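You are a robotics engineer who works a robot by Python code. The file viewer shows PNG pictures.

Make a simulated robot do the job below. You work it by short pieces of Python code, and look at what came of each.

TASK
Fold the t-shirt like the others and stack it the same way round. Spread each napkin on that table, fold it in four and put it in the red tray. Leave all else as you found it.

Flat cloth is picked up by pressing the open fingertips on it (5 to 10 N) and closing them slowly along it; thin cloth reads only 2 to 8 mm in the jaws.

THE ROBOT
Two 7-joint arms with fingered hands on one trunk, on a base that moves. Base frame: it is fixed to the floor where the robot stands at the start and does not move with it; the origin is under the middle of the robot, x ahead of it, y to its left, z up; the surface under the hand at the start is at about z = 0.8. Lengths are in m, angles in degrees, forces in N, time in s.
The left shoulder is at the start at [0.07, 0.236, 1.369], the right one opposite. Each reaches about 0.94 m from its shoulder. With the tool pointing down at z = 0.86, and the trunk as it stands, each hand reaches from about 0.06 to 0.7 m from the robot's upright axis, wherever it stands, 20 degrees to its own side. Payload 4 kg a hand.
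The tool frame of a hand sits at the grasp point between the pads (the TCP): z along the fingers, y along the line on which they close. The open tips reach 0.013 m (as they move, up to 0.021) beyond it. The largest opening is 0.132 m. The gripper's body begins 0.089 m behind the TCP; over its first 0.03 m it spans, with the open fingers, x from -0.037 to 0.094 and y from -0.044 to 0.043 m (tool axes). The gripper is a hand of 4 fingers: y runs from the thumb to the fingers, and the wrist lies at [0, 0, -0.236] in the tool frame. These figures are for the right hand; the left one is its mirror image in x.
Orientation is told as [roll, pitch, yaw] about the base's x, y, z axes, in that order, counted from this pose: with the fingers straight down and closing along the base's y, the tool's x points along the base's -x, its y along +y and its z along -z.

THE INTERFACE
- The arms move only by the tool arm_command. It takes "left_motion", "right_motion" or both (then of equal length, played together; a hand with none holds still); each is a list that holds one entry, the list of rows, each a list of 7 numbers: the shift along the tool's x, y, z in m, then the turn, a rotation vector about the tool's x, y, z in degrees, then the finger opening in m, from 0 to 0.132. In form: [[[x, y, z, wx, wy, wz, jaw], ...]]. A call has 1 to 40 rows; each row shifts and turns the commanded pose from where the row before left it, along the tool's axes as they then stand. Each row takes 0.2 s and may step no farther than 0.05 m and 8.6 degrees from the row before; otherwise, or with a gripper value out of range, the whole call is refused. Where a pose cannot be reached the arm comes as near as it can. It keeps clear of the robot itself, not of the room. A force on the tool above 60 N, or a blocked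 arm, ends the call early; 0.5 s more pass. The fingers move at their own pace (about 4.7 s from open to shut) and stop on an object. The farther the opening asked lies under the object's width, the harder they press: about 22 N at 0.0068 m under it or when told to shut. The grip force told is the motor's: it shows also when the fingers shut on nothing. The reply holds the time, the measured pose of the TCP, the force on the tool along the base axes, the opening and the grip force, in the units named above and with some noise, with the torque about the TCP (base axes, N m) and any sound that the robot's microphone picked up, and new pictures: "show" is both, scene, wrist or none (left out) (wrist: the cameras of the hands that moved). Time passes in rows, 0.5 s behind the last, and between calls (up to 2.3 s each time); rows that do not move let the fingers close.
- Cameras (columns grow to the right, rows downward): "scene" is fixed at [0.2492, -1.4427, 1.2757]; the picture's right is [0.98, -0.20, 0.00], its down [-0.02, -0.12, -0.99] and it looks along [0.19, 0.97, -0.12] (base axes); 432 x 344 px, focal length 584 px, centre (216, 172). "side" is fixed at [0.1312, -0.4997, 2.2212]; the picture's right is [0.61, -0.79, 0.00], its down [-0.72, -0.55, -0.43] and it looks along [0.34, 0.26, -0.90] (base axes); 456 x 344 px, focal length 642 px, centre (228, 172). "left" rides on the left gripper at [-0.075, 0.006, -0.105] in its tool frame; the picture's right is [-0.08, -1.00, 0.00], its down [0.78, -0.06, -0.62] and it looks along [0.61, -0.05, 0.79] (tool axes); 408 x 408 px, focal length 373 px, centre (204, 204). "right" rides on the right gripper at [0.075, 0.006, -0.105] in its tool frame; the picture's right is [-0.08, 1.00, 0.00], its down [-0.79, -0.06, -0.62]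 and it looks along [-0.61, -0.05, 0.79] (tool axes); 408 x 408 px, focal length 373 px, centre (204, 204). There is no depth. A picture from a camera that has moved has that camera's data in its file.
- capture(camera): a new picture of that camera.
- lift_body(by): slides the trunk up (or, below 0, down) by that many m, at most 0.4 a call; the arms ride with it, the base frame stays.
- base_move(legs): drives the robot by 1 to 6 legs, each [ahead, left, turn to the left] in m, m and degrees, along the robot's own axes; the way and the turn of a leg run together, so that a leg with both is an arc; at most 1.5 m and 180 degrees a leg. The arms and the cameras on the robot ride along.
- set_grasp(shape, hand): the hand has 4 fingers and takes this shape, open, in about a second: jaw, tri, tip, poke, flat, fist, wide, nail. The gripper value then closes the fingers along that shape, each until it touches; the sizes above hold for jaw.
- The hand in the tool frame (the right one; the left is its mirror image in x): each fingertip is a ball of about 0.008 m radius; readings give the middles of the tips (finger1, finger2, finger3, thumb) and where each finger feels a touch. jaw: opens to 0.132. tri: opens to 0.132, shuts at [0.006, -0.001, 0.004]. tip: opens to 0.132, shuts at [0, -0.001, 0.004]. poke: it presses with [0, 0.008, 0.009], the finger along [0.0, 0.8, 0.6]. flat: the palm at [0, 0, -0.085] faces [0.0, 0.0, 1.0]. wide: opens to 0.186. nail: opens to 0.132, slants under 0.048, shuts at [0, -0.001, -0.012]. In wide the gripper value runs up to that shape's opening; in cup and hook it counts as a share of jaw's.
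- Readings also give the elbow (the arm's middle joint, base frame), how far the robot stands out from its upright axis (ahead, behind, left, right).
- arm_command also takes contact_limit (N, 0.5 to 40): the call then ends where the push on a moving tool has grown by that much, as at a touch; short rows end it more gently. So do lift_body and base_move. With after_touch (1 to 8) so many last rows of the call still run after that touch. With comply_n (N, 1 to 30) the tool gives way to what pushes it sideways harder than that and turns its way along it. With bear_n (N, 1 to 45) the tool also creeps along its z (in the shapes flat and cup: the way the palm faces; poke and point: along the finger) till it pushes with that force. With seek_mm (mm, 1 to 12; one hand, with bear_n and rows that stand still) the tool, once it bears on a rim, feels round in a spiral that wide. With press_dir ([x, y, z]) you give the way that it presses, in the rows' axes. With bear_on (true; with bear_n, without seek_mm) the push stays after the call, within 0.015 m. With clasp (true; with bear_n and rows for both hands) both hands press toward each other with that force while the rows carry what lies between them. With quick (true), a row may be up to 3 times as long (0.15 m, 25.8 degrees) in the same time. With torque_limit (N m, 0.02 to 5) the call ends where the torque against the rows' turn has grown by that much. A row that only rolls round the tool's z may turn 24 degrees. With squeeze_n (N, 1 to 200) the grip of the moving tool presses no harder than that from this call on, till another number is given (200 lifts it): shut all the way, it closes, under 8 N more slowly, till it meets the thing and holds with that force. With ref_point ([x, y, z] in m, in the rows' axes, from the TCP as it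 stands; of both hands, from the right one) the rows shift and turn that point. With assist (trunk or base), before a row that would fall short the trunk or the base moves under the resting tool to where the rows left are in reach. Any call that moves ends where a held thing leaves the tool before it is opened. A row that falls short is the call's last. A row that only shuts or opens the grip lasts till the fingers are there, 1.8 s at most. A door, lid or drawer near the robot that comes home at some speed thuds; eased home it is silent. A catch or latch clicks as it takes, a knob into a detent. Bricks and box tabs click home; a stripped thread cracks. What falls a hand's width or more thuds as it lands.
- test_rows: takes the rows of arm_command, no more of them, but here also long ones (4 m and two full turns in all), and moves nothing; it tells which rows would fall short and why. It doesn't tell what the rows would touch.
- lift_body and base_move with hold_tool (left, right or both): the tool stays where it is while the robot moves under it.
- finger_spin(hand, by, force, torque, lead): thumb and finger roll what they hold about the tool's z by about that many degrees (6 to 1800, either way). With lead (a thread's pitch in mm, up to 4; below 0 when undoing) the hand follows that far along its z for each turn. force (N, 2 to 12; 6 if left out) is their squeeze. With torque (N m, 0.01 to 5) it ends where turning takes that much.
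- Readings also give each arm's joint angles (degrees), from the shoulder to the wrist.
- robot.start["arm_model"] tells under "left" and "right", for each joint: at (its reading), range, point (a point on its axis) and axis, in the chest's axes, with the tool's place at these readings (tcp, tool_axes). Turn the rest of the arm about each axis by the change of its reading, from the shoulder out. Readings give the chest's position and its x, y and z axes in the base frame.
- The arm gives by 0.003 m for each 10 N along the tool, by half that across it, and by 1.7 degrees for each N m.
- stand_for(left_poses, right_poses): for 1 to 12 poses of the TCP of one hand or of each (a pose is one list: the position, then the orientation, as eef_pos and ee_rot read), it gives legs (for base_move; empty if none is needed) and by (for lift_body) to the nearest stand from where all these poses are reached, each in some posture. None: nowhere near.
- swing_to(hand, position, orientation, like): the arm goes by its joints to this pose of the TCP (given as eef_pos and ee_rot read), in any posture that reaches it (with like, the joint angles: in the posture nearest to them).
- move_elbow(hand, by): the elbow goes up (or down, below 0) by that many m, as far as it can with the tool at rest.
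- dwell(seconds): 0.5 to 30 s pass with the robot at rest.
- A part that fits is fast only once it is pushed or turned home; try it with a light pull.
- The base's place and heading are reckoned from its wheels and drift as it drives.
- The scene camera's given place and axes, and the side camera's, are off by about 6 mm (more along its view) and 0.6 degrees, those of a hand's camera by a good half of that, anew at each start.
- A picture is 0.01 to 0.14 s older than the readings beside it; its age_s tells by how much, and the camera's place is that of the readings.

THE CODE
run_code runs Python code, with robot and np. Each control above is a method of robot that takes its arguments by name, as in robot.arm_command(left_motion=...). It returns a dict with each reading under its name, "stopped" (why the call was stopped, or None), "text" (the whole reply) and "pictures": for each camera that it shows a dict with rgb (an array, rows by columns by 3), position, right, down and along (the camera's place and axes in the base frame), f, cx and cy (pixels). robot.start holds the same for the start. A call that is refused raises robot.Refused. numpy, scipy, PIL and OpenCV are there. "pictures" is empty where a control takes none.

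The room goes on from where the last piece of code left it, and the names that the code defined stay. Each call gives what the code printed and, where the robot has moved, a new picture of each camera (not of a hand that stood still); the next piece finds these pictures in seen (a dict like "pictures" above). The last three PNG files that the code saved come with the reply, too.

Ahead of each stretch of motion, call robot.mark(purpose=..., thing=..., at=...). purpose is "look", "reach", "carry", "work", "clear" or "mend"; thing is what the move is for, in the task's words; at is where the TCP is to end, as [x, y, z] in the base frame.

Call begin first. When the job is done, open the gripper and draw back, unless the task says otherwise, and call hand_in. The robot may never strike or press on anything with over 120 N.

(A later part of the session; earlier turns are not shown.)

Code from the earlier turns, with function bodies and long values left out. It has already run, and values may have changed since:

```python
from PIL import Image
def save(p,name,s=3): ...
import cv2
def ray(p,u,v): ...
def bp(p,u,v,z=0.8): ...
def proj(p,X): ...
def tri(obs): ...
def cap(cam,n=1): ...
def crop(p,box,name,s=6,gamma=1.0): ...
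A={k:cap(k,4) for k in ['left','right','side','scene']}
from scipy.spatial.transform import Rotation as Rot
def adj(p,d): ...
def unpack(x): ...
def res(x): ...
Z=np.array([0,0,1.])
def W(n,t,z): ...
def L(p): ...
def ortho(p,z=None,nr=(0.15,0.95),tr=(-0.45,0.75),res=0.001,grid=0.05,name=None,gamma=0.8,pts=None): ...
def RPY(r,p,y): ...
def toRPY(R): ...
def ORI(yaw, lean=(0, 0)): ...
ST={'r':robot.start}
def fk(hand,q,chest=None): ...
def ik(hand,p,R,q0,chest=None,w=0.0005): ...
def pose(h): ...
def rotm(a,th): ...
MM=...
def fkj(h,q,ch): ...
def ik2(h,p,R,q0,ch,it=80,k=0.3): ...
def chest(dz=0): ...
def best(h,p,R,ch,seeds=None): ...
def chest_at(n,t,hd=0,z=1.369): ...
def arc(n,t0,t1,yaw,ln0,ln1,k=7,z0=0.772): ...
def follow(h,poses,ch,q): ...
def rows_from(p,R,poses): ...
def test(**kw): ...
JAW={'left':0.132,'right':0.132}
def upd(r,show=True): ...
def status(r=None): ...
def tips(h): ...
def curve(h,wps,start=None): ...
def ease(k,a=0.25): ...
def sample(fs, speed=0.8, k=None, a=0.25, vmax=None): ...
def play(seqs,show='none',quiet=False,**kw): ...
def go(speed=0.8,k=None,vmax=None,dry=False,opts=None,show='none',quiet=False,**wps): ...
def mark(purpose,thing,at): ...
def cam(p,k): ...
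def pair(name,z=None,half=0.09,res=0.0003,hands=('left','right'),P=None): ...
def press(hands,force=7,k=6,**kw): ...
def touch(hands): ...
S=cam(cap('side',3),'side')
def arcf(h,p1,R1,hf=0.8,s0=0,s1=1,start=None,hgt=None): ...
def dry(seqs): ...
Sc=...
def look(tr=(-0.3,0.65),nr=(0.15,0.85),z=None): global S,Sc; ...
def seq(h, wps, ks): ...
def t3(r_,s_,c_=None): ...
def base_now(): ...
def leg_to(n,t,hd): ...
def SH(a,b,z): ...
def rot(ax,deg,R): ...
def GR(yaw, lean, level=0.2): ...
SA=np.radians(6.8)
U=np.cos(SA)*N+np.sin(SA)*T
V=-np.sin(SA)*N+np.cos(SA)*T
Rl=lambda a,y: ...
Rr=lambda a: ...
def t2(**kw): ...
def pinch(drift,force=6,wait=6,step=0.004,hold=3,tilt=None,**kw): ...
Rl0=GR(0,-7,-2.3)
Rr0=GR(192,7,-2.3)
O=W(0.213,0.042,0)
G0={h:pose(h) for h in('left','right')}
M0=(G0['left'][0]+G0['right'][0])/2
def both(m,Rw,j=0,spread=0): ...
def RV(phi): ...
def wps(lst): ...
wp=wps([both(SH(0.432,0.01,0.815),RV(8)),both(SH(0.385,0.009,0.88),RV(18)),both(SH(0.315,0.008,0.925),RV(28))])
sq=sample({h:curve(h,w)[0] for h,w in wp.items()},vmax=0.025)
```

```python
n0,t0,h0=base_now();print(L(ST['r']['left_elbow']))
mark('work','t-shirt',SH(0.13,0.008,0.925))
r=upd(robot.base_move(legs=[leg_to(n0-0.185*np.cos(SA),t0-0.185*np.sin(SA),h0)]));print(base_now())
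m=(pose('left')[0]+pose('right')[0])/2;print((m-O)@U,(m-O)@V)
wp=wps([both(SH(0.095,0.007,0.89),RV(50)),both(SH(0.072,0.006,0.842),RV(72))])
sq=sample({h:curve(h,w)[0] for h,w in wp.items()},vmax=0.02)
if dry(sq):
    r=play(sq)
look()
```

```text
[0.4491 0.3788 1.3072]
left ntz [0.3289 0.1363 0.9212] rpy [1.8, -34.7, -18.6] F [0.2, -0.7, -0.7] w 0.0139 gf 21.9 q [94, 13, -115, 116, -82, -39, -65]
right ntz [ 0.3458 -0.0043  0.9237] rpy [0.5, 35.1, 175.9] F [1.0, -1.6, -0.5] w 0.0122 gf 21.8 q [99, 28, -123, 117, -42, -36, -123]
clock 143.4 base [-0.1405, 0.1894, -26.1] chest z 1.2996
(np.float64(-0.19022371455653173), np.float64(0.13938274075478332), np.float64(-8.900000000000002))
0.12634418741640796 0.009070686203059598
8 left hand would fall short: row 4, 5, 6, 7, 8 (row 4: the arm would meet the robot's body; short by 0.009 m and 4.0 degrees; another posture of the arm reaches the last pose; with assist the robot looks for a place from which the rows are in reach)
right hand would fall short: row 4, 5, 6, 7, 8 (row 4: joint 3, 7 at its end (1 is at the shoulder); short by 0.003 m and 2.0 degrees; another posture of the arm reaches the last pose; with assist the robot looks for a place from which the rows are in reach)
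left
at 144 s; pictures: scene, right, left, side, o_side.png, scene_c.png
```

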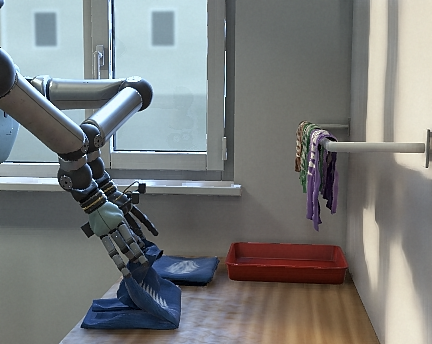

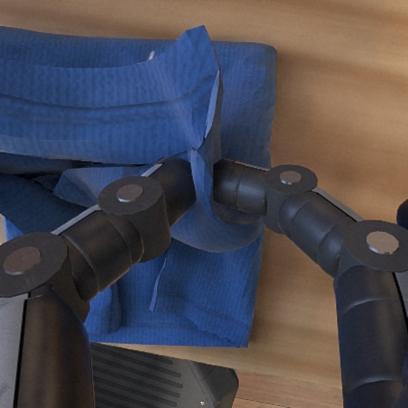

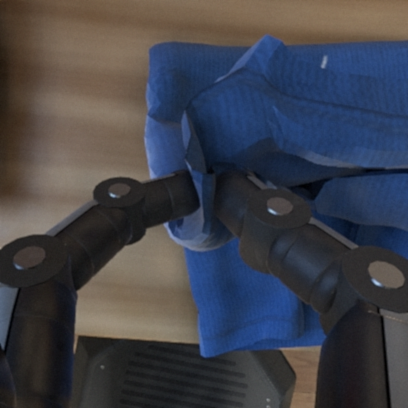

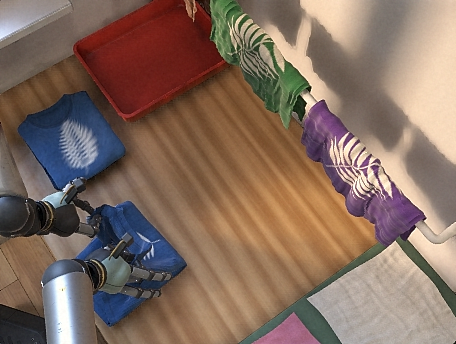

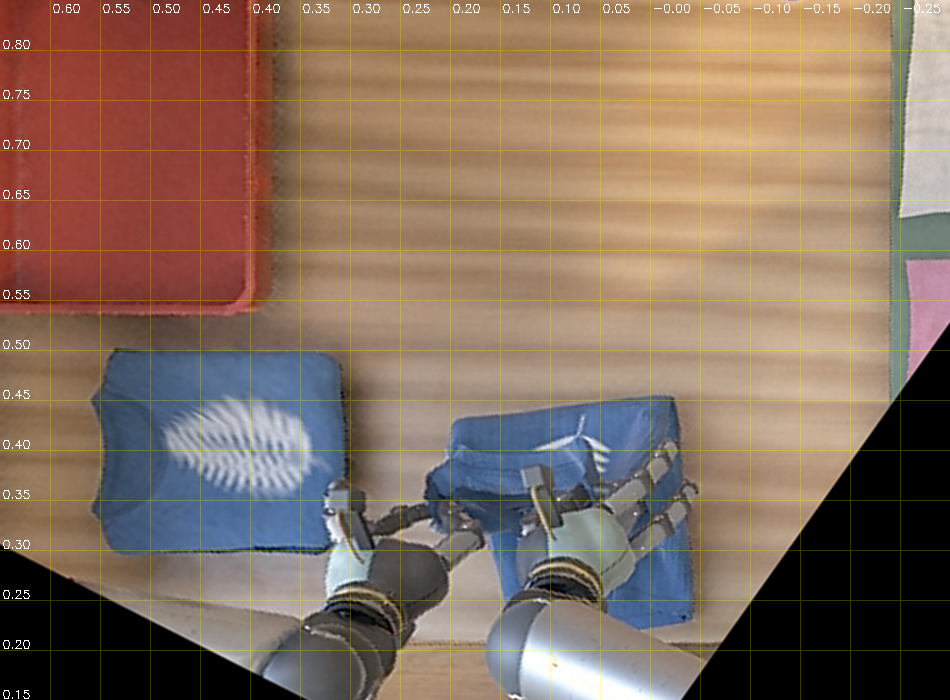

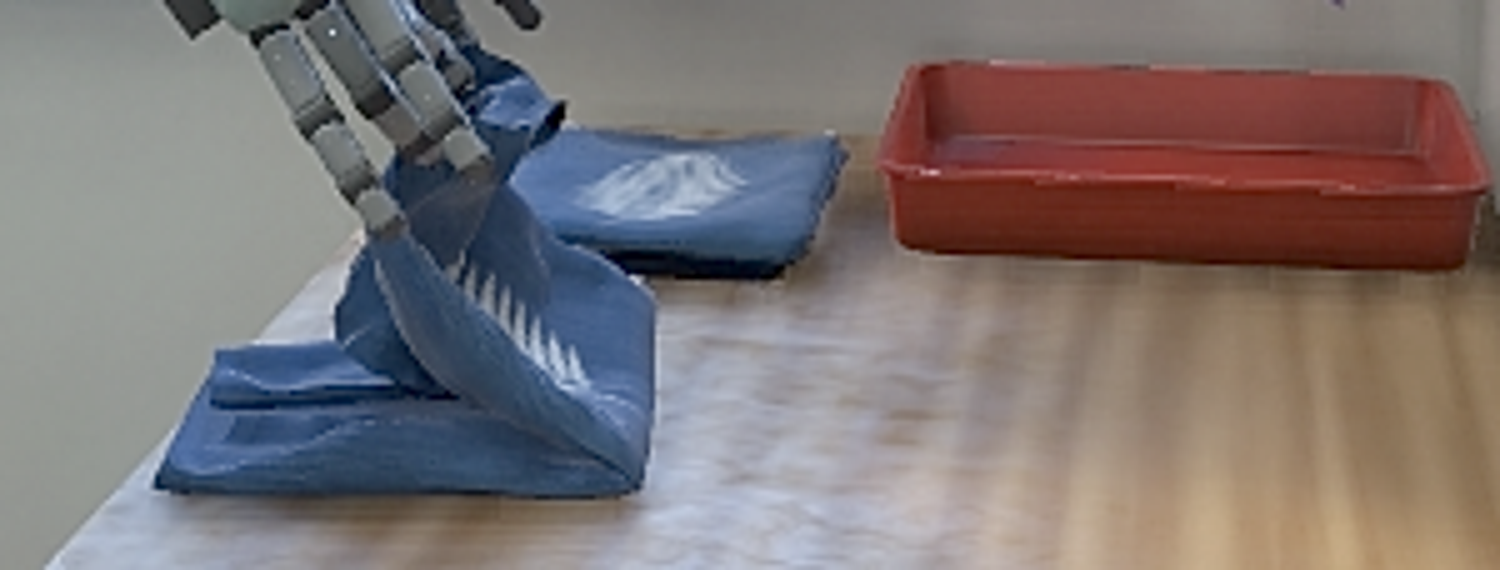

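```python
def both2(m,phi,psi,j=0):
    x=both(m,RV(phi),j);sg={'left':-1,'right':1}
    ps=psi if isinstance(psi,dict) else {'left':psi,'right':psi}
    return {h:(x[h][0],rot(Z,sg[h]*ps[h],x[h][1]),j) for h in x}
import re
for phi in(45,58,70):
  for psi in(-15,0,15,30,45):
    wp=wps([both2(SH(0.095,0.007,0.89),(28+phi)/2,psi/2),both2(SH(0.072,0.006,0.842),phi,psi)])
    print(phi,psi,re.sub(r'another posture[^|]*','',t2(**wp)))
```

```text
45 -15 left hand would fall short: row 2 (row 2: the arm would meet the other arm; short by 0.045 m and 10.0 degrees; | right hand would fall short: row 2 (row 2: the arm would meet the other arm; short by 0.019 m and 4.0 degrees; 
45 0 left hand would fall short: row 2 (row 2: joint 2, 3, 5 at its end (1 is at the shoulder); short by 0.009 m and 2.0 degrees; 
45 15 right hand would fall short: row 2 (row 2: joint 3, 7 at its end (1 is at the shoulder); short by 0.021 m and 5.0 degrees; 
45 30 left hand would fall short: row 2 (row 2: joint 3 at its end (1 is at the shoulder); short by 0.015 m and 5.0 degrees; | right hand would fall short: row 2 (row 2: joint 3, 7 at its end (1 is at the shoulder); short by 0.035 m and 12.0 degrees; 
45 45 left hand would fall short: row 2 (row 2: joint 3 at its end (1 is at the shoulder); short by 0.032 m and 15.0 degrees; | right hand would fall short: row 2 (row 2: joint 3, 7 at its end (1 is at the shoulder); short by 0.046 m and 21.0 degrees; 
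58 -15 left hand would fall short: row 2 (row 2: joint 2, 5 at its end (1 is at the shoulder); short by 0.051 m and 16.0 degrees; the last pose is in reach w | right hand would fall short: row 2 (row 2: the arm would meet the other arm; short by 0.023 m and 7.0 degrees; 
58 0 left hand would fall short: row 2 (row 2: the arm would meet the robot's body; short by 0.046 m and 14.0 degrees; | right hand would fall short: row 2 (row 2: joint 3, 7 at its end (1 is at the shoulder); short by 0.039 m and 10.0 degrees; 
58 15 left hand would fall short: row 2 (row 2: joint 3, 5 at its end (1 is at the shoulder); short by 0.043 m and 13.0 degrees; | right hand would fall short: row 2 (row 2: joint 3, 7 at its end (1 is at the shoulder); short by 0.046 m and 14.0 degrees; 
58 30 right hand would fall short: row 2 (row 2: joint 3, 7 at its end (1 is at the shoulder); short by 0.054 m and 21.0 degrees; 
58 45 left hand would fall short: row 2 (row 2: joint 3 at its end (1 is at the shoulder); short by 0.045 m and 23.0 degrees; | right hand would fall short: row 1, 2 (row 1: joint 3, 7 at its end (1 is at the shoulder); short by 0.005 m and 3.0 degrees; 
70 -15 left hand would fall short: row 1, 2 (row 1: the arm would meet the robot's body; short by 0.009 m and 5.0 degrees; the last pose is in reach with the | right hand would fall short: row 2 (row 2: the arm would meet the other arm; short by 0.051 m and 21.0 degrees; 
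70 0 left hand would fall short: row 1, 2 (row 1: joint 2, 3, 5 at its end (1 is at the shoulder); short by 0.007 m and 3.0 degrees; | right hand would fall short: row 2 (row 2: joint 3, 7 at its end (1 is at the shoulder); short by 0.055 m and 22.0 degrees; 
70 15 left hand would fall short: row 1, 2 (row 1: joint 2, 3, 5 at its end (1 is at the shoulder); short by 0.005 m and 2.0 degrees; | right hand would fall short: row 1, 2 (row 1: joint 3, 7 at its end (1 is at the shoulder); short by 0.006 m and 3.0 degrees; 
70 30 left hand would fall short: row 1, 2 (row 1: joint 3, 5 at its end (1 is at the shoulder); short by 0.004 m and 2.0 degrees; | right hand would fall short: row 1, 2 (row 1: joint 3, 7 at its end (1 is at the shoulder); short by 0.009 m and 5.0 degrees; 
70 45 left hand would fall short: row 2 (row 2: joint 3, 5 at its end (1 is at the shoulder); short by 0.027 m and 16.0 degrees; | right hand would fall short: row 1, 2 (row 1: joint 3, 7 at its end (1 is at the shoulder); short by 0.012 m and 8.0 degrees;
at 144 s; pictures: scene, side
```

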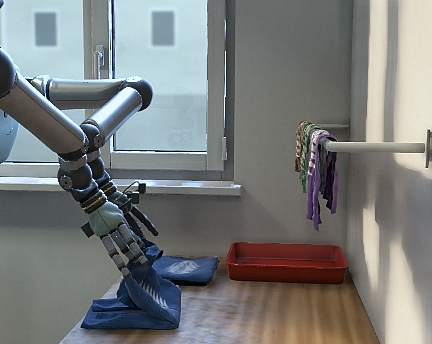

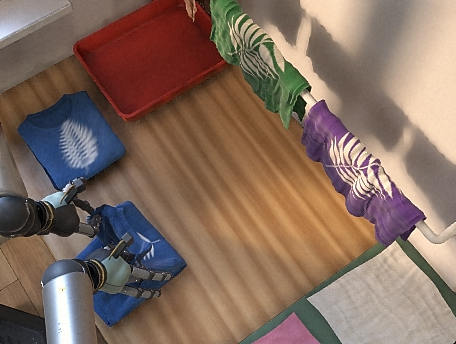

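```python
rng=np.random.default_rng(0)
def sols(h,p,R,ch,n=14):
    rg=MM[h]['rg'];out=[]
    for i in range(n):
        q0=np.r_[rng.uniform(-20,100),rng.uniform(0,70),rng.uniform(-120,-10),rng.uniform(60,130),rng.uniform(-60,60),rng.uniform(-90,30),rng.uniform(-160,160)]
        q,e,P,mg=ik2(h,p,R,q0,ch,it=40,k=0.05)
        if e<0.002: out.append((q,P,mg))
    return sorted(out,key=lambda o:o[0][2])
for phi,psi in((55,0),(70,0),(70,20)):
    x=both2(SH(0.072,0.006,0.842),phi,psi)
    for h in x:
        print(phi,psi,h)
        for q,P,mg in sols(h,x[h][0],x[h][1],chest())[::2]:print('   ',q.round(),'mg %.0f'%mg,L(P[3]).round(2))
```

```text
55 0 left
    [  71.    7. -144.  109.   35. -107. -161.] mg 3 [0.23 0.34 1.16]
    [  53.   20. -108.  109.  -40. -107. -121.] mg 8 [0.19 0.41 1.09]
    [  49.   20. -103.  108.  -49. -108. -116.] mg 7 [0.17 0.41 1.07]
    [  46.   20.  -99.  107.  -55. -109. -113.] mg 6 [0.17 0.41 1.06]
    [-10.   3. -57. 105.  73. -24.  75.] mg 11 [-0.13  0.36  0.95]
    [-15.  -1. -50. 106.  66. -20.  72.] mg 18 [-0.16  0.34  0.96]
    [-19.  -6. -45. 107.  59. -17.  69.] mg 17 [-0.19  0.32  0.97]
55 0 right
    [ 34.  44. -99. 114.  49. -43. 126.] mg 30 [-0.05 -0.34  1.07]
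    [-12.  26. -39. 116.  19. -32. 100.] mg 28 [-0.22 -0.23  0.98]
    [-20.  12. -24. 116.   6. -31.  89.] mg 28 [-0.26 -0.15  0.97]
    [-24.   1. -14. 116.  -3. -31.  81.] mg 24 [-0.27 -0.09  0.97]
70 0 left
    [ -7.   5. -63.  94.  75.  -8.  87.] mg 9 [-0.12  0.37  0.95]
    [ -9.   4. -60.  95.  73.  -7.  86.] mg 11 [-0.13  0.37  0.95]
    [-19.  -3. -47.  97.  58.   2.  79.] mg 20 [-0.18  0.34  0.97]
    [-25.  -8. -38.  99.  48.   7.  74.] mg 15 [-0.21  0.31  0.98]
70 0 right
    [  34.   38. -111.  103.   70.  -27.  123.] mg 14 [-0.03 -0.31  1.05]
    [  29.   39. -103.  104.   65.  -24.  121.] mg 19 [-0.05 -0.31  1.04]
    [ 14.  39. -83. 105.  54. -18. 115.] mg 30 [-0.11 -0.31  1.02]
    [ 10.  39. -77. 106.  51. -16. 113.] mg 33 [-0.13 -0.3   1.02]
    [ -3.  34. -59. 107.  39. -12. 106.] mg 37 [-0.18 -0.27  1.  ]
    [-28. -14.   2. 108. -23.  -8.  70.] mg 9 [-0.27  0.    0.99]
70 20 left
    [  4.  27. -78. 104.  67. -17.  98.] mg 17 [-0.04  0.49  0.98]
    [ -7.  23. -64. 105.  56. -12.  93.] mg 28 [-0.1   0.48  0.97]
    [ -9.  22. -61. 106.  54. -11.  92.] mg 30 [-0.11  0.47  0.97]
    [-15.  19. -52. 107.  46.  -8.  88.] mg 37 [-0.14  0.46  0.97]
    [-23.  12. -41. 108.  35.  -4.  83.] mg 35 [-0.19  0.43  0.97]
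    [-36. -14. -13. 109.  -0.   1.  64.] mg 9 [-0.27  0.3   1.01]
70 20 right
    [ 19.  50. -80. 105.  30.  -3. 126.] mg 39 [-0.11 -0.36  1.07]
    [ 10.  48. -66. 106.  23.  -2. 121.] mg 38 [-0.14 -0.35  1.05]
    [-14.  31. -27. 106.  -7.   0. 104.] mg 38 [-0.23 -0.26  1.  ]
at 144 s; pictures: none, as the robot has not moved
```

```python
done=False
for phi,pl,pr in[(55,26,-14),(52,24,-10),(48,20,-5),(45,15,0),(42,12,0),(38,10,0)]:
    wp=wps([both2(SH(0.097,0.007,0.893),(28+phi)/2,{'left':pl/2,'right':pr/2}),both2(SH(0.070,0.006,0.842),phi,{'left':pl,'right':pr})])
    sq=sample({h:curve(h,w)[0] for h,w in wp.items()},vmax=0.02)
    if dry(sq):
        print(phi,pl,pr);PH=(phi,pl,pr);mark('work','t-shirt',SH(0.07,0.006,0.842));r=play(sq);done=True;break
look()
```

```text
8 left hand would fall short: row 6, 7, 8 (row 6: joint 3, 5 at its end (1 is at the shoulder); short by 0.012 m and 4.0 degrees; another posture of the arm reaches the last pose; with assist the robot looks for a place from which the rows are in reach)
left 
8 left hand would fall short: row 6, 7, 8 (row 6: joint 3, 5 at its end (1 is at the shoulder); short by 0.004 m and 1.0 degrees; another posture of the arm reaches the last pose; with assist the robot looks for a place from which the rows are in reach)
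right hand would fall short: row 7 (row 7: joint 3 at its end (1 is at the shoulder); short by 0.017 m and 3.0 degrees; another posture of the arm reaches the last pose; with assist the robot looks for a place from which the rows are in reach)
left 
8 left hand would fall short: row 7, 8 (row 7: joint 3, 5 at its end (1 is at the shoulder); short by 0.008 m and 2.0 degrees; another posture of the arm reaches the last pose; with assist the robot looks for a place from which the rows are in reach)
right hand would fall short: row 8 (row 8: joint 3, 7 at its end (1 is at the shoulder); short by 0.009 m and 2.0 degrees; another posture of the arm reaches the last pose; with assist the robot looks for a place from which the rows are in reach)
left 
8 left hand would fall short: row 8 (row 8: joint 3, 5 at its end (1 is at the shoulder); short by 0.005 m and 1.0 degrees; another posture of the arm reaches the last pose; with assist the robot looks for a place from which the rows are in reach)
right hand would fall short: row 8 (row 8: joint 3, 7 at its end (1 is at the shoulder); short by 0.004 m and 1.0 degrees; another posture of the arm reaches the last pose; with assist the robot looks for a place from which the rows are in reach)
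left 
7 every row is in reach
left 
42 12 0
left ntz [0.2732 0.1274 0.8409] rpy [4.8, -48.6, -32.6] F [0.4, -0.7, -0.8] w 0.0139 gf 22.0 q [87, -13, -144, 114, -85, -59, -34]
right ntz [ 0.2905 -0.0152  0.8436] rpy [3.3, 48.8, 177.6] F [1.2, -2.5, -0.2] w 0.0122 gf 22.1 q [87, 27, -147, 120, 17, -62, -163]
clock 146.1 base [-0.1405, 0.1894, -26.1] chest z 1.2997
at 147 s; pictures: scene, right, left, side, o_side.png, scene_c.png
```

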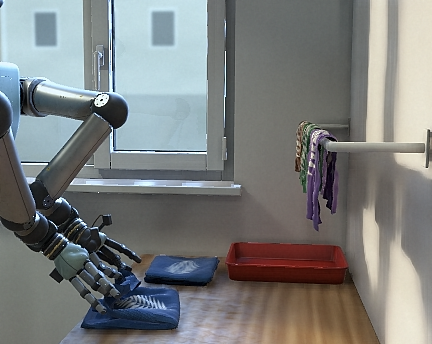

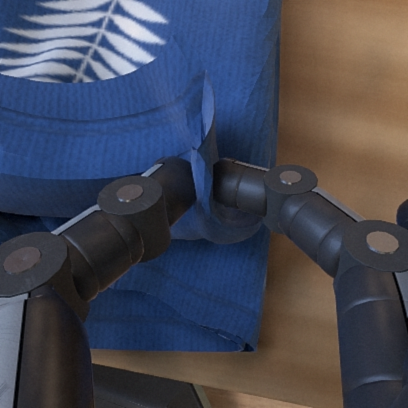

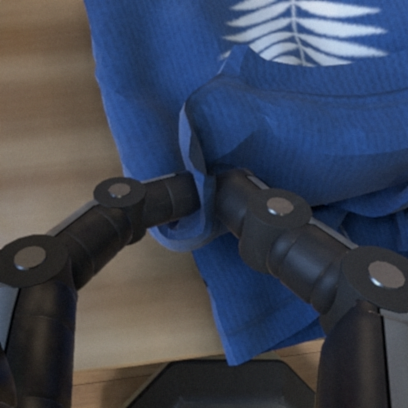

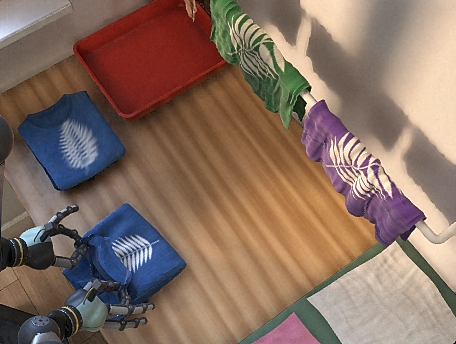

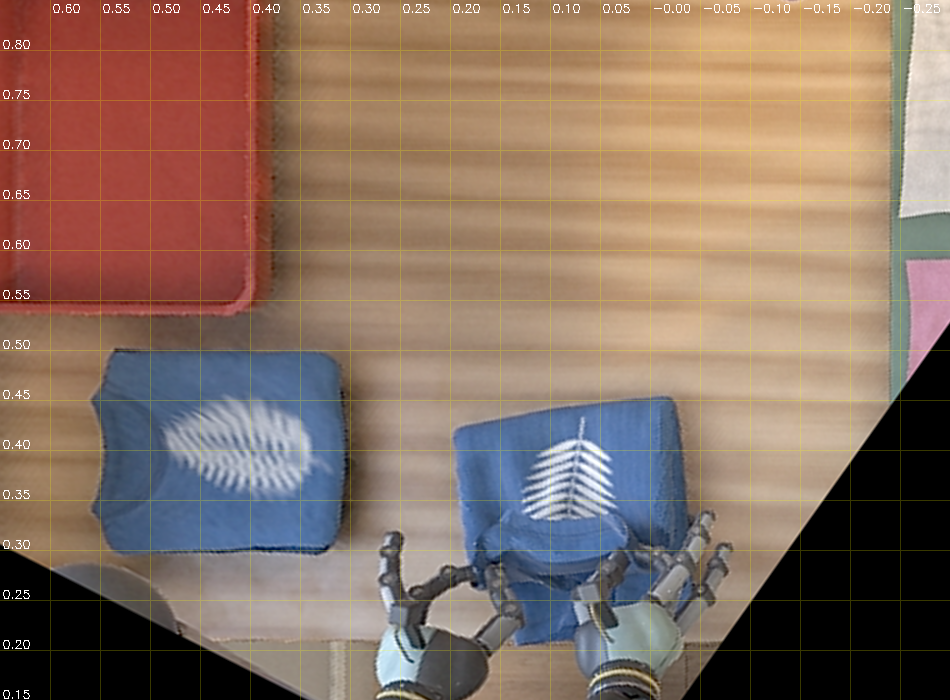

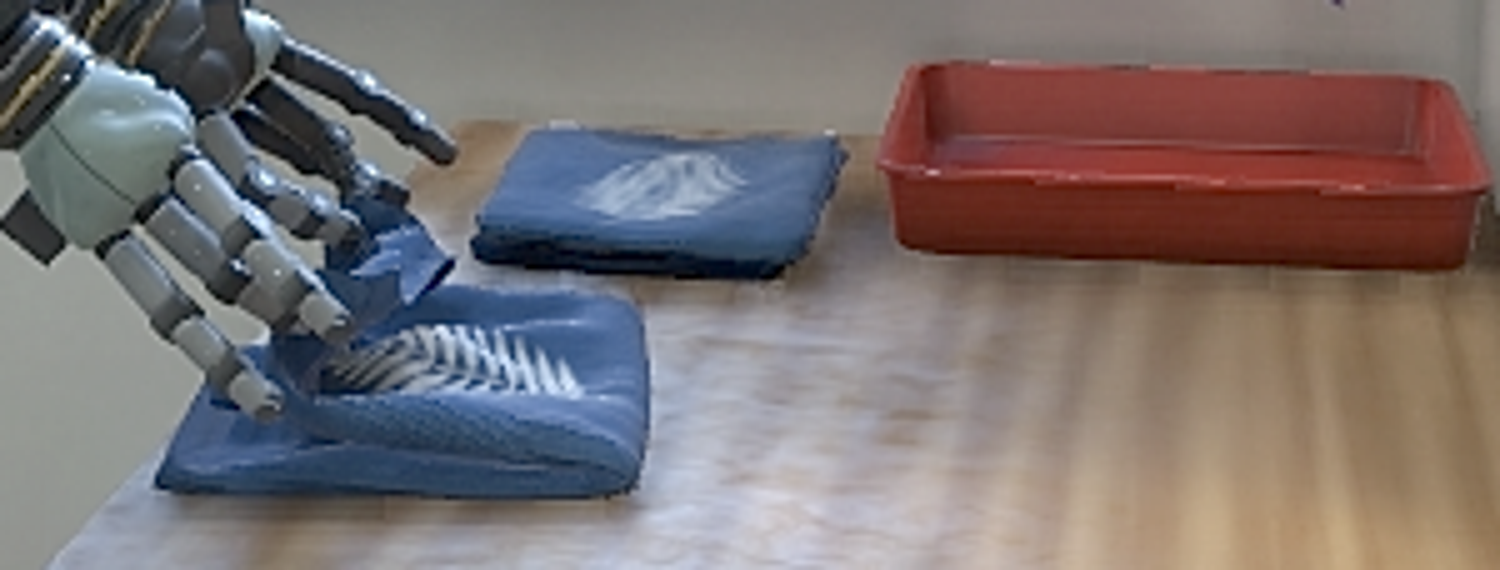

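```python
JAW['left']=0.012;JAW['right']=0.012
pl,Rl_=pose('left');pr,Rr_=pose('right')
sq={'left':seq('left',[(pl-0.003*U+0.004*V,Rl_,0.032),(pl-0.02*U+0.012*V+0.03*Z,rot(V,6,Rl_),0.04),(SH(0.03,0.11,0.92),GR(10,-20),0.05),(SH(0.02,0.13,0.93),GR(35,0),0.055)],[4,3,5,5]),
    'right':seq('right',[(pr-0.003*U-0.004*V,Rr_,0.032),(pr-0.02*U-0.012*V+0.03*Z,rot(V,6,Rr_),0.04),(SH(0.02,-0.08,0.92),GR(185,20),0.06),(SH(0.0,-0.07,0.93),GR(183,3),0.08)],[4,3,5,5])}
if dry(sq):
    mark('clear','t-shirt',SH(0,-0.07,0.93));r=play(sq);look(tr=(-0.2,0.6),nr=(0.12,0.6))
```

```text
17 every row is in reach
left 
left ntz [0.2174 0.1741 0.929 ] rpy [0.2, 0.0, 17.9] F [0.3, 0.2, -0.1] w 0.0541 gf 0.2 q [103, 24, -117, 123, -66, -1, -40]
right ntz [ 0.2211 -0.0264  0.9299] rpy [0.1, 3.1, 165.6] F [0.1, 0.2, 0.0] w 0.0782 gf 0.0 q [97, 28, -110, 119, -72, -5, -102]
clock 151.6 base [-0.1404, 0.1894, -26.1] chest z 1.3006
at 152 s; pictures: scene, right, left, side, o_side.png, scene_c.png
```

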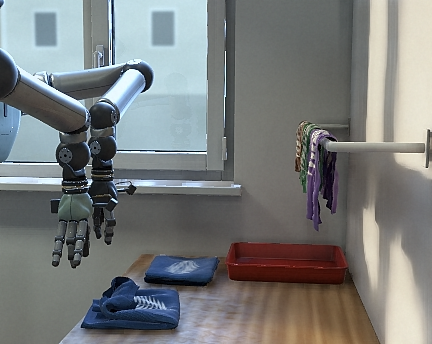

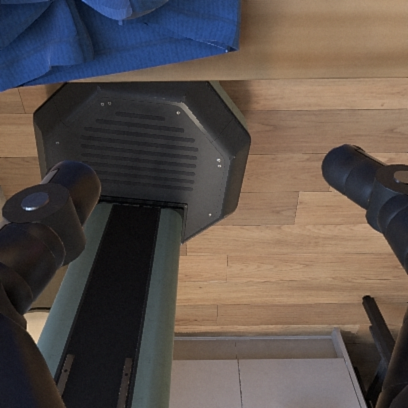

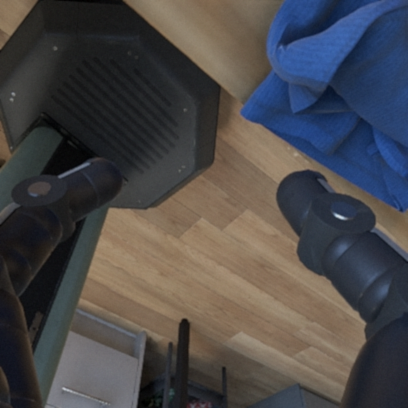

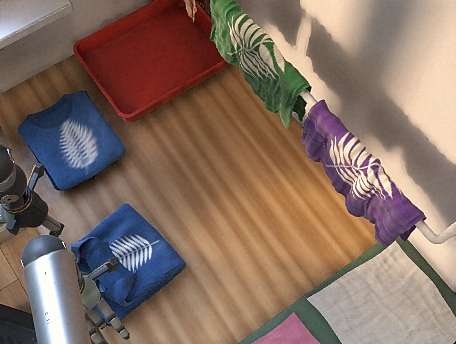

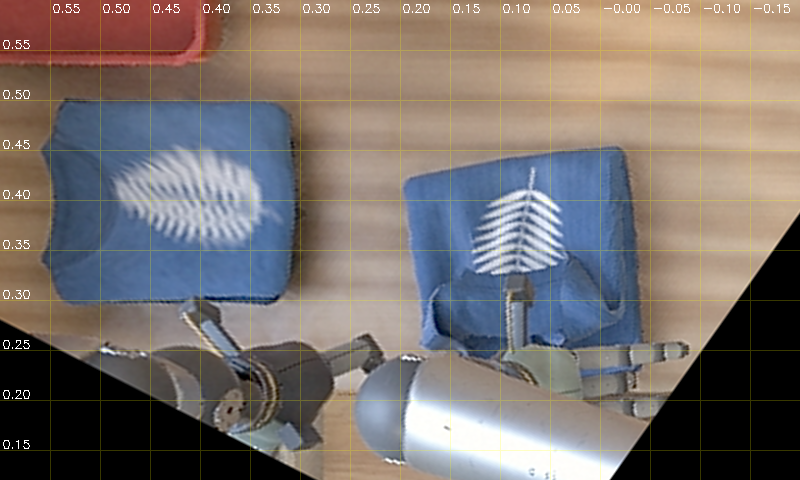

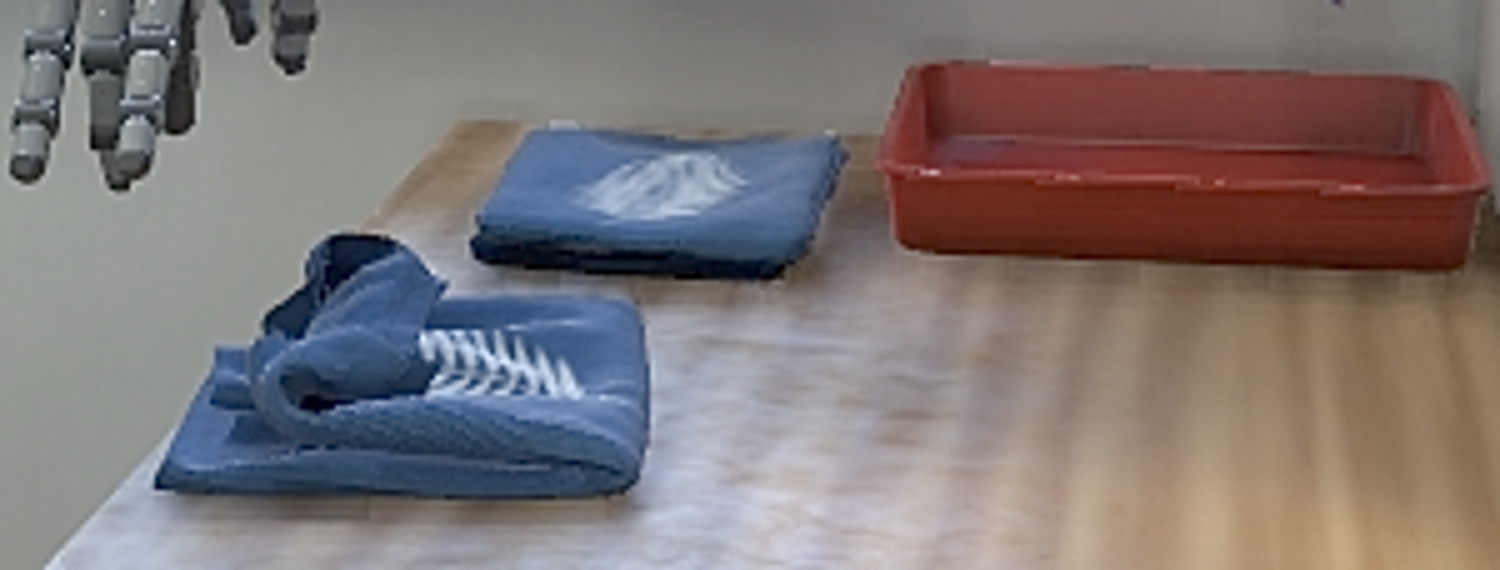

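```python
crop(Sc,(75,265,195,335),'scene_c.png',11,0.55)
crop(S,(60,195,195,320),'side_c.png',8,0.5)
def emu(stand,**kw):
    # test table-frame poses as if the base stood at 'stand' (n,t,heading); same joints to start from
    n0,t0,h0=base_now();Rz=Rot.from_euler('z',h0-stand[2],degrees=True).as_matrix()
    f=lambda p,R,j:(W(n0,t0,0)+Rz@(p-W(stand[0],stand[1],0)),Rz@R,j)
    return re.sub(r'; (another posture|the last pose|with assist)[^|]*',' ',t2(**{h:[f(*x) for x in ps] for h,ps in kw.items()}))
for stand in[(-0.02,0.15,0),(-0.04,0.2,0),(-0.04,0.2,-9),(-0.08,0.18,-9),(-0.04,0.15,10)]:
  for ln in(45,60):
    Lp=[(W(0.41,0.16,0.85),GR(97,0),0.04),(W(0.41,0.16,0.775),GR(97,0),0.04),(W(0.44,0.25,0.98),ORI(50,(0,-20)),0),(W(0.465,0.47,1.02),ORI(0,(0,-ln)),0),(W(0.465,0.40,0.92),ORI(0,(0,-ln)),0),(W(0.465,0.325,0.825),ORI(0,(0,-ln)),0)]
    Rp=[(W(0.43,0.01,0.85),GR(97,0),0.04),(W(0.43,0.01,0.775),GR(97,0),0.04),(W(0.35,0.14,0.98),ORI(50,(0,-20)),0),(W(0.32,0.47,1.02),ORI(0,(0,-ln)),0),(W(0.32,0.40,0.92),ORI(0,(0,-ln)),0),(W(0.32,0.325,0.825),ORI(0,(0,-ln)),0)]
    print(stand,ln,emu(stand,left=Lp,right=Rp))
```

```text
(-0.02, 0.15, 0) 45 right hand would fall short: row 4, 5 (row 4: the arm would meet the other arm; short by 0.231 m and 39.0 degrees 
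(-0.02, 0.15, 0) 60 left hand would fall short: row 4, 5, 6 (row 4: joint 3, 5 at its end (1 is at the shoulder); short by 0.044 m and 13.0 degrees | right hand would fall short: row 4, 5 (row 4: the arm would meet the other arm; short by 0.236 m and 45.0 degrees 
(-0.04, 0.2, 0) 45 left hand would fall short: row 5, 6 (row 5: the arm would meet the other arm; short by 0.109 m and 0.0 degrees | right hand would fall short: row 4, 5 (row 4: the arm would meet the other arm; short by 0.231 m and 39.0 degrees 
(-0.04, 0.2, 0) 60 left hand would fall short: row 4, 5, 6 (row 4: the arm would meet the other arm; short by 0.104 m and 30.0 degrees; no clear posture reaches the last | right hand would fall short: row 4 (row 4: the arm would meet the other arm; short by 0.229 m and 44.0 degrees 
(-0.04, 0.2, -9) 45 right hand would fall short: row 4 (row 4: the arm would meet the other arm; short by 0.212 m and 35.0 degrees 
(-0.04, 0.2, -9) 60 left hand would fall short: row 4, 5, 6 (row 4: joint 3, 5 at its end (1 is at the shoulder); short by 0.055 m and 16.0 degrees | right hand would fall short: row 4 (row 4: the arm would meet the other arm; short by 0.194 m and 37.0 degrees 
(-0.08, 0.18, -9) 45 right hand would fall short: row 4 (row 4: the arm would meet the other arm; short by 0.215 m and 36.0 degrees 
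(-0.08, 0.18, -9) 60 left hand would fall short: row 4, 5, 6 (row 4: joint 3, 5 at its end (1 is at the shoulder); short by 0.076 m and 22.0 degrees | right hand would fall short: row 4, 5, 6 (row 4: the arm would meet the other arm; short by 0.205 m and 39.0 degrees 
(-0.04, 0.15, 10) 45 left hand would fall short: row 5, 6 (row 5: the arm would meet the other arm; short by 0.108 m and 0.0 degrees; no clear posture reaches the last pos | right hand would fall short: row 4, 5 (row 4: the arm would meet the other arm; short by 0.277 m and 46.0 degrees 
(-0.04, 0.15, 10) 60 left hand would fall short: row 4, 5, 6 (row 4: the arm would meet the other arm; short by 0.076 m and 22.0 degrees; no clear posture reaches the last | right hand would fall short: row 4 (row 4: the arm would meet the other arm; short by 0.27 m and 51.0 degrees
at 152 s; pictures: scene, side, scene_c.png, side_c.png
```

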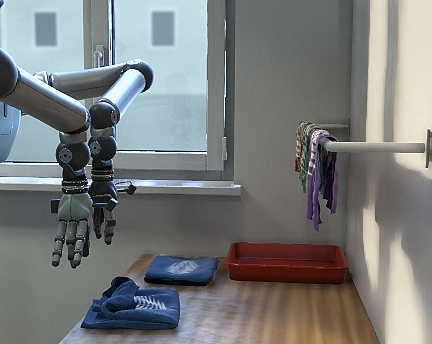

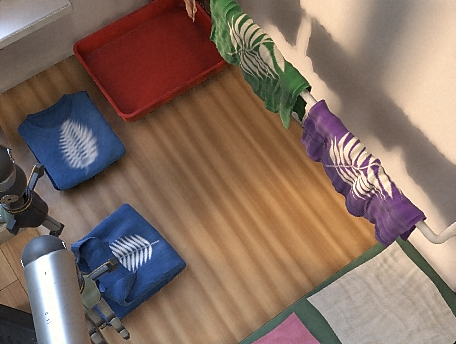

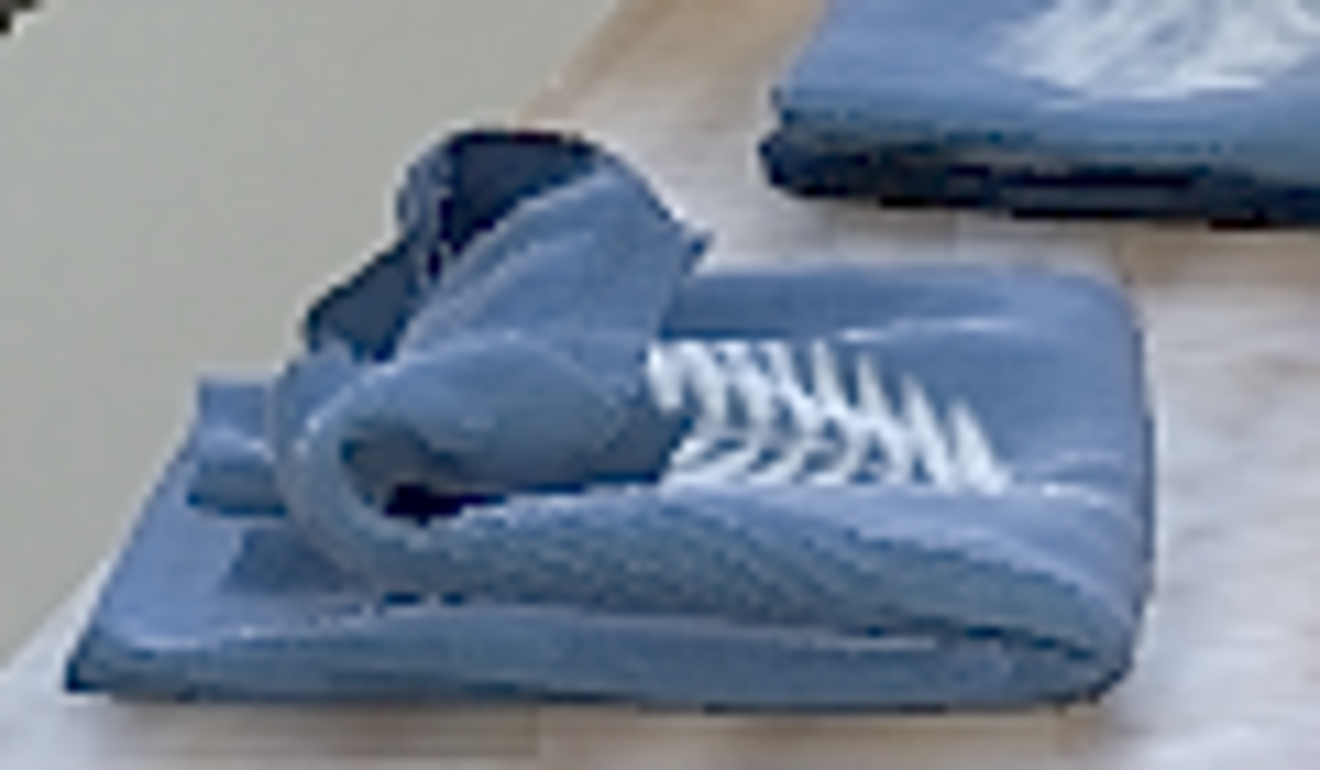

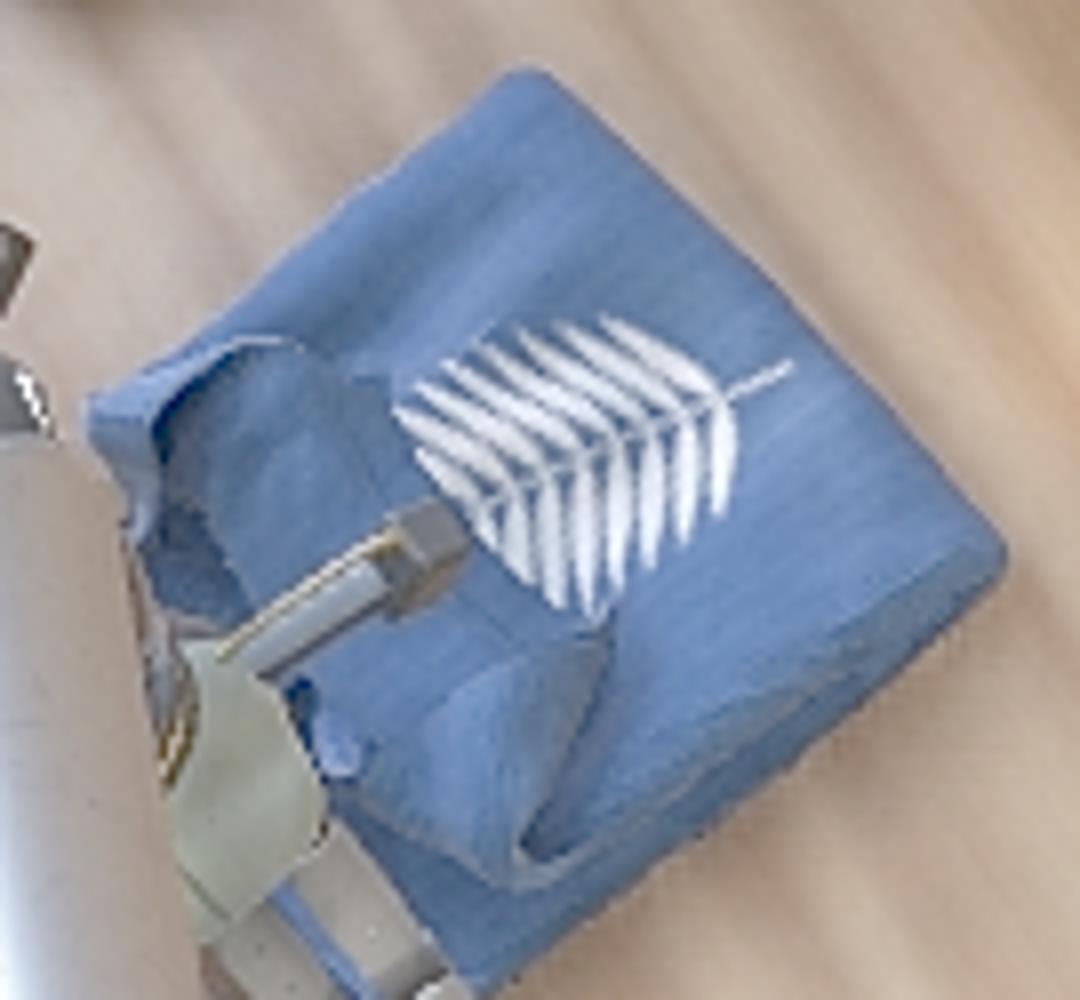

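```python
def t2c(s_,c_):
    x,e=tri([(S,60+s_[0]/8,195+s_[1]/8),(Sc,75+c_[0]/11,265+c_[1]/11)]);return L(x).round(4),[a.tolist() for a in e]
print('neck L',t2c((390,380),(705,240)))
print('neck R',t2c((612,612),(692,408)))
print('collar mid',t2c((470,530),(655,335)))
print('leaf far L',t2c((603,317),(820,342)))
print('leaf L2',t2c((553,321),(770,342)))
print('leaf far R',t2c((720,515),(1003,487)))
print('fin L top',t2c((270,340),(560,132)))
print('curl R',t2c((510,885),(285,470)))
print('corner L',t2c((527,68),(1135,300)),'corner R',t2c((1005,560),(1130,665)))
```

```text
neck L (array([0.3309, 0.1114, 0.8144]), [[0.5, -0.6], [-0.7, 0.1]])
neck R (array([0.3482, 0.0187, 0.807 ]), [[0.9, -1.1], [-1.3, 0.3]])
collar mid (array([0.3286, 0.0628, 0.8076]), [[1.1, -1.3], [-1.6, 0.3]])
leaf far L (array([0.3774, 0.0916, 0.8022]), [[-3.7, 4.6], [5.4, -1.2]])
leaf L2 (array([0.3646, 0.1   , 0.7989]), [[-3.8, 4.8], [5.6, -1.3]])
leaf far R (array([0.4017, 0.0362, 0.783 ]), [[4.2, -4.8], [-6.0, 1.2]])
fin L top (array([0.3005, 0.1306, 0.8348]), [[-1.9, 2.3], [2.6, -0.5]])
curl R (array([ 0.2789, -0.0337,  0.8098]), [[-0.5, 0.7], [0.8, -0.1]])
corner L (array([0.4182, 0.1872, 0.7785]), [[0.6, -0.7], [-0.8, 0.2]]) corner R (array([ 0.4516, -0.023 ,  0.7702]), [[0.7, -0.8], [-1.1, 0.3]])
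at 152 s; pictures: none, as the robot has not moved
```

```python
S8=cap('side',8);C8=cap('scene',8)
def flow(a,b,box):
    f=lambda p:(lambda g:g/cv2.GaussianBlur(g,(0,0),4)-1)(cv2.cvtColor(p['rgb'],cv2.COLOR_RGB2GRAY).astype(np.float32)+5)[box[1]:box[3],box[0]:box[2]]
    w=np.eye(2,3,dtype=np.float32);cc,w=cv2.findTransformECC(f(a),f(b),w,cv2.MOTION_TRANSLATION,(3,100,1e-6),None,1);return round(cc,3),w[:,2].round(2)
for nm,box in{'green print':(225,15,285,80),'green corner':(275,90,300,135),'purple print':(325,130,395,200),'purple edge':(298,120,330,170),'tray':(150,60,215,110),'stack':(55,115,105,175)}.items():print(nm,flow(A['side'],S8,box))
for nm,box in{'purple low':(303,195,340,234),'brown':(292,125,306,175),'tray':(290,245,350,285)}.items():print(nm,flow(A['scene'],C8,box))
im=np.hstack([np.array(Image.fromarray(p['rgb']).crop((285,110,350,240)).resize((520,1040),Image.BICUBIC)) for p in(A['scene'],C8)]);Image.fromarray(im).save('cmp.png')
for stand in[(-0.03,0.17,10),(-0.03,0.17,0),(-0.06,0.16,5)]:
  for ln in(45,60):
    Lp=[(W(0.2,0.35,0.9),GR(60,0),0.04),(W(0.12,0.42,0.85),GR(60,0),0.04)]+[(W(0.12,0.42,0.85),GR(60,0),0.04)]*4
    Rp=[(W(0.42,0.08,0.85),GR(97,0),0.04),(W(0.42,0.08,0.775),GR(97,0),0.04),(W(0.40,0.16,1.0),ORI(50,(0,-20)),0),(W(0.39,0.49,1.02),ORI(0,(0,-ln)),0),(W(0.39,0.40,0.92),ORI(0,(0,-ln)),0),(W(0.39,0.325,0.825),ORI(0,(0,-ln)),0)]
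    print(stand,ln,emu(stand,left=Lp,right=Rp))
```

```text
green print (0.996, array([ 0.02, -0.  ], dtype=float32))
green corner (0.872, array([-0.07, -0.03], dtype=float32))
purple print (0.973, array([0.02, 0.  ], dtype=float32))
purple edge (0.734, array([-0.1 , -0.08], dtype=float32))
tray (0.642, array([-0.07,  0.07], dtype=float32))
stack (0.967, array([0.2, 0. ], dtype=float32))
purple low (0.978, array([-0.01,  0.  ], dtype=float32))
brown (0.977, array([0.02, 0.01], dtype=float32))
tray (0.926, array([0.14, 0.15], dtype=float32))
(-0.03, 0.17, 10) 45 left hand would fall short: row 1, 2, 3, 4, 5, 6 (row 1: joint 4, 5 at its end (1 is at the shoulder); short by 0.009 m and 0.0 degrees 
(-0.03, 0.17, 10) 60 left hand would fall short: row 1, 2, 3, 4, 5, 6 (row 1: joint 4, 5 at its end (1 is at the shoulder); short by 0.009 m and 0.0 degrees 
(-0.03, 0.17, 0) 45 left hand would fall short: row 1, 2, 3, 4, 5, 6 (row 1: joint 4, 5 at its end (1 is at the shoulder); short by 0.056 m and 5.0 degrees 
(-0.03, 0.17, 0) 60 left hand would fall short: row 1, 2, 3, 4, 5, 6 (row 1: joint 4, 5 at its end (1 is at the shoulder); short by 0.056 m and 5.0 degrees 
(-0.06, 0.16, 5) 45 left hand would fall short: row 2, 3, 4, 5, 6 (row 2: joint 4, 5 at its end (1 is at the shoulder); short by 0.118 m and 0.0 degrees 
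(-0.06, 0.16, 5) 60 left hand would fall short: row 2, 3, 4, 5, 6 (row 2: joint 4, 5 at its end (1 is at the shoulder); short by 0.118 m and 0.0 degrees
at 152 s; pictures: scene, side, cmp.png
```

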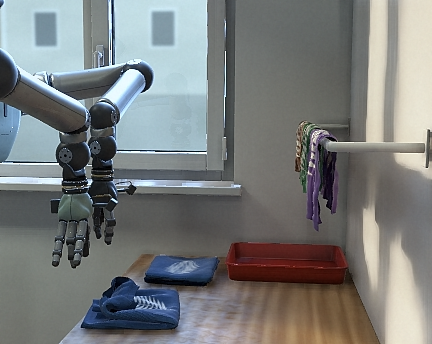

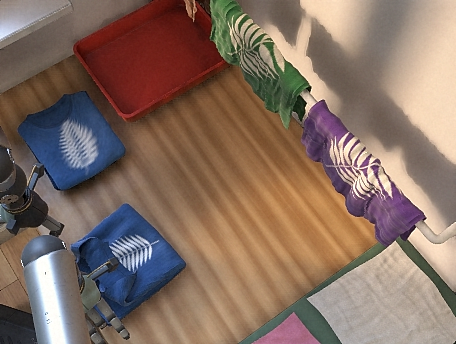

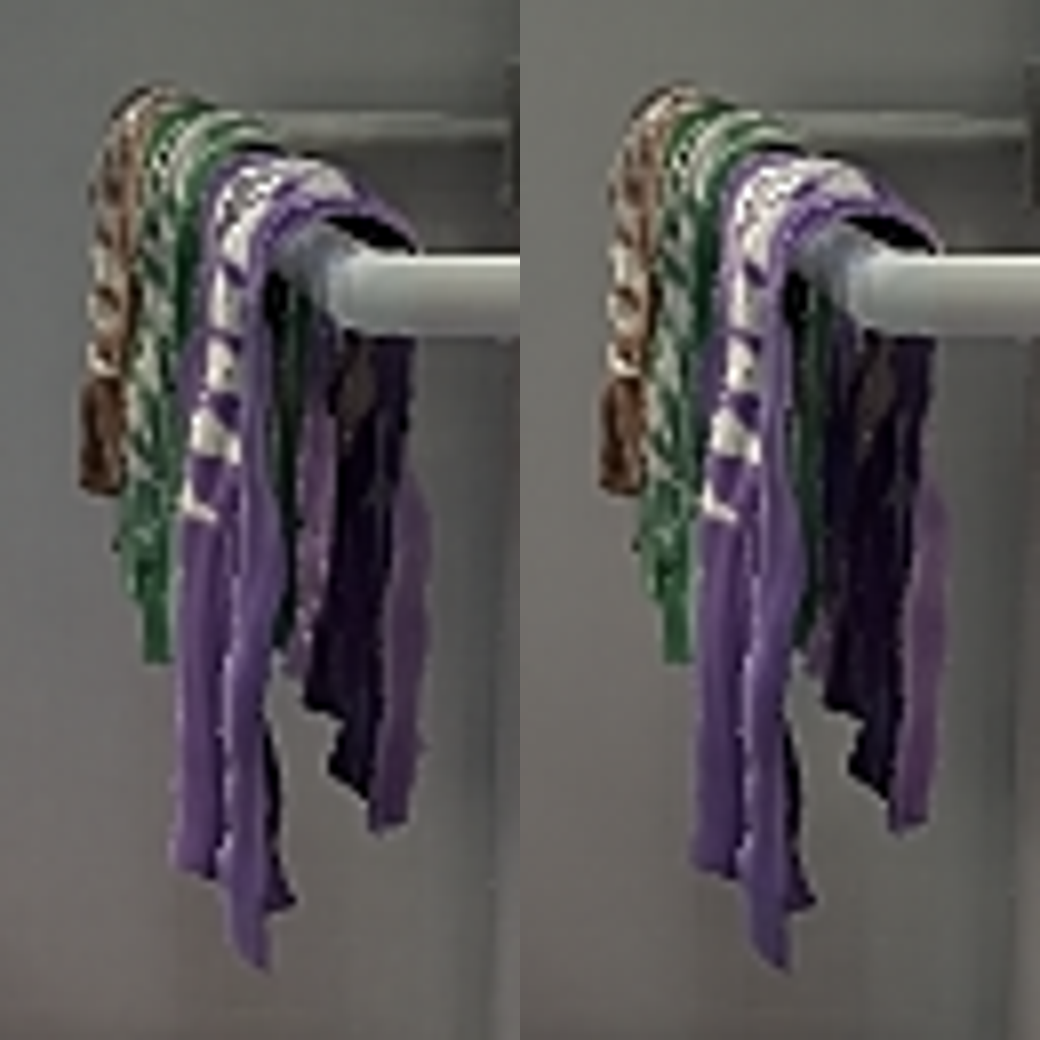

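```python
B={k:cap(k,3) for k in ['right','left']}
print(L(bp(B['right'],239,48,0.765)),L(bp(B['left'],241,115,0.768)))
print('side',L(bp(S,110,325.5,0.765)),'scene',L(bp(Sc,75+68/11,265+688/11,0.762)))
Lp=[(W(0.42,0.08,0.85),GR(97,0),0.04),(W(0.42,0.075,0.775),GR(97,0),0.04),(W(0.40,0.16,1.0),ORI(50,(0,-20)),0),(W(0.39,0.49,1.02),ORI(0,(0,-45)),0),(W(0.39,0.40,0.92),ORI(0,(0,-45)),0),(W(0.39,0.325,0.825),ORI(0,(0,-50)),0)]
Rp=[(W(0.25,-0.15,0.92),GR(180,0),0.04)]*6
print(t2(left=Lp,right=Rp))
q=ST['r']['left_joint angles']
for p,R,j in Lp:
    q,e,P,mg=ik2('left',p,R,q,chest(),k=0.0);print(q.round(),round(e,3),L(P[3]).round(2))
print(t2(left=[(W(0.40,0.17,0.87),GR(7,10),0.02),(W(0.402,0.152,0.78),GR(7,10),0.02),(W(0.402,0.152,0.78),GR(7,10),0.02)],right=[(W(0.33,0.04,0.88),GR(191,12),0.074),(W(0.36,0.056,0.805),GR(191,12),0.074),(W(0.19,0.035,0.79),GR(191,12),0.074)]))
```

```text
[ 0.2295 -0.0512  0.765 ] [0.1986 0.1224 0.768 ]
side [ 0.2322 -0.0407  0.765 ] scene [ 0.2312 -0.0393  0.762 ]
left hand would fall short: row 4, 6 (row 4: joint 3, 5 at its end (1 is at the shoulder); short by 0.036 m and 6.0 degrees; the last pose is in reach
[  87.    0. -117.   55.  -66.   13.  -16.] 0.0 [0.25 0.29 1.27]
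[  78.   -6. -122.   41.  -60.   15.  -20.] 0.0 [0.23 0.25 1.21]
[ 109.   -3. -128.   69.  -81.   26.  -58.] 0.0 [0.24 0.27 1.39]
[ 116.   20. -147.   93.  -84.    8. -114.] 0.017 [0.24 0.42 1.42]
[ 101.    7. -145.   79.  -83.   10. -107.] 0.0 [0.26 0.34 1.34]
[  78.  -11. -147.   42.  -84.   13. -116.] 0.043 [0.22 0.23 1.21]
every row is in reach
at 152 s; pictures: scene, side
```

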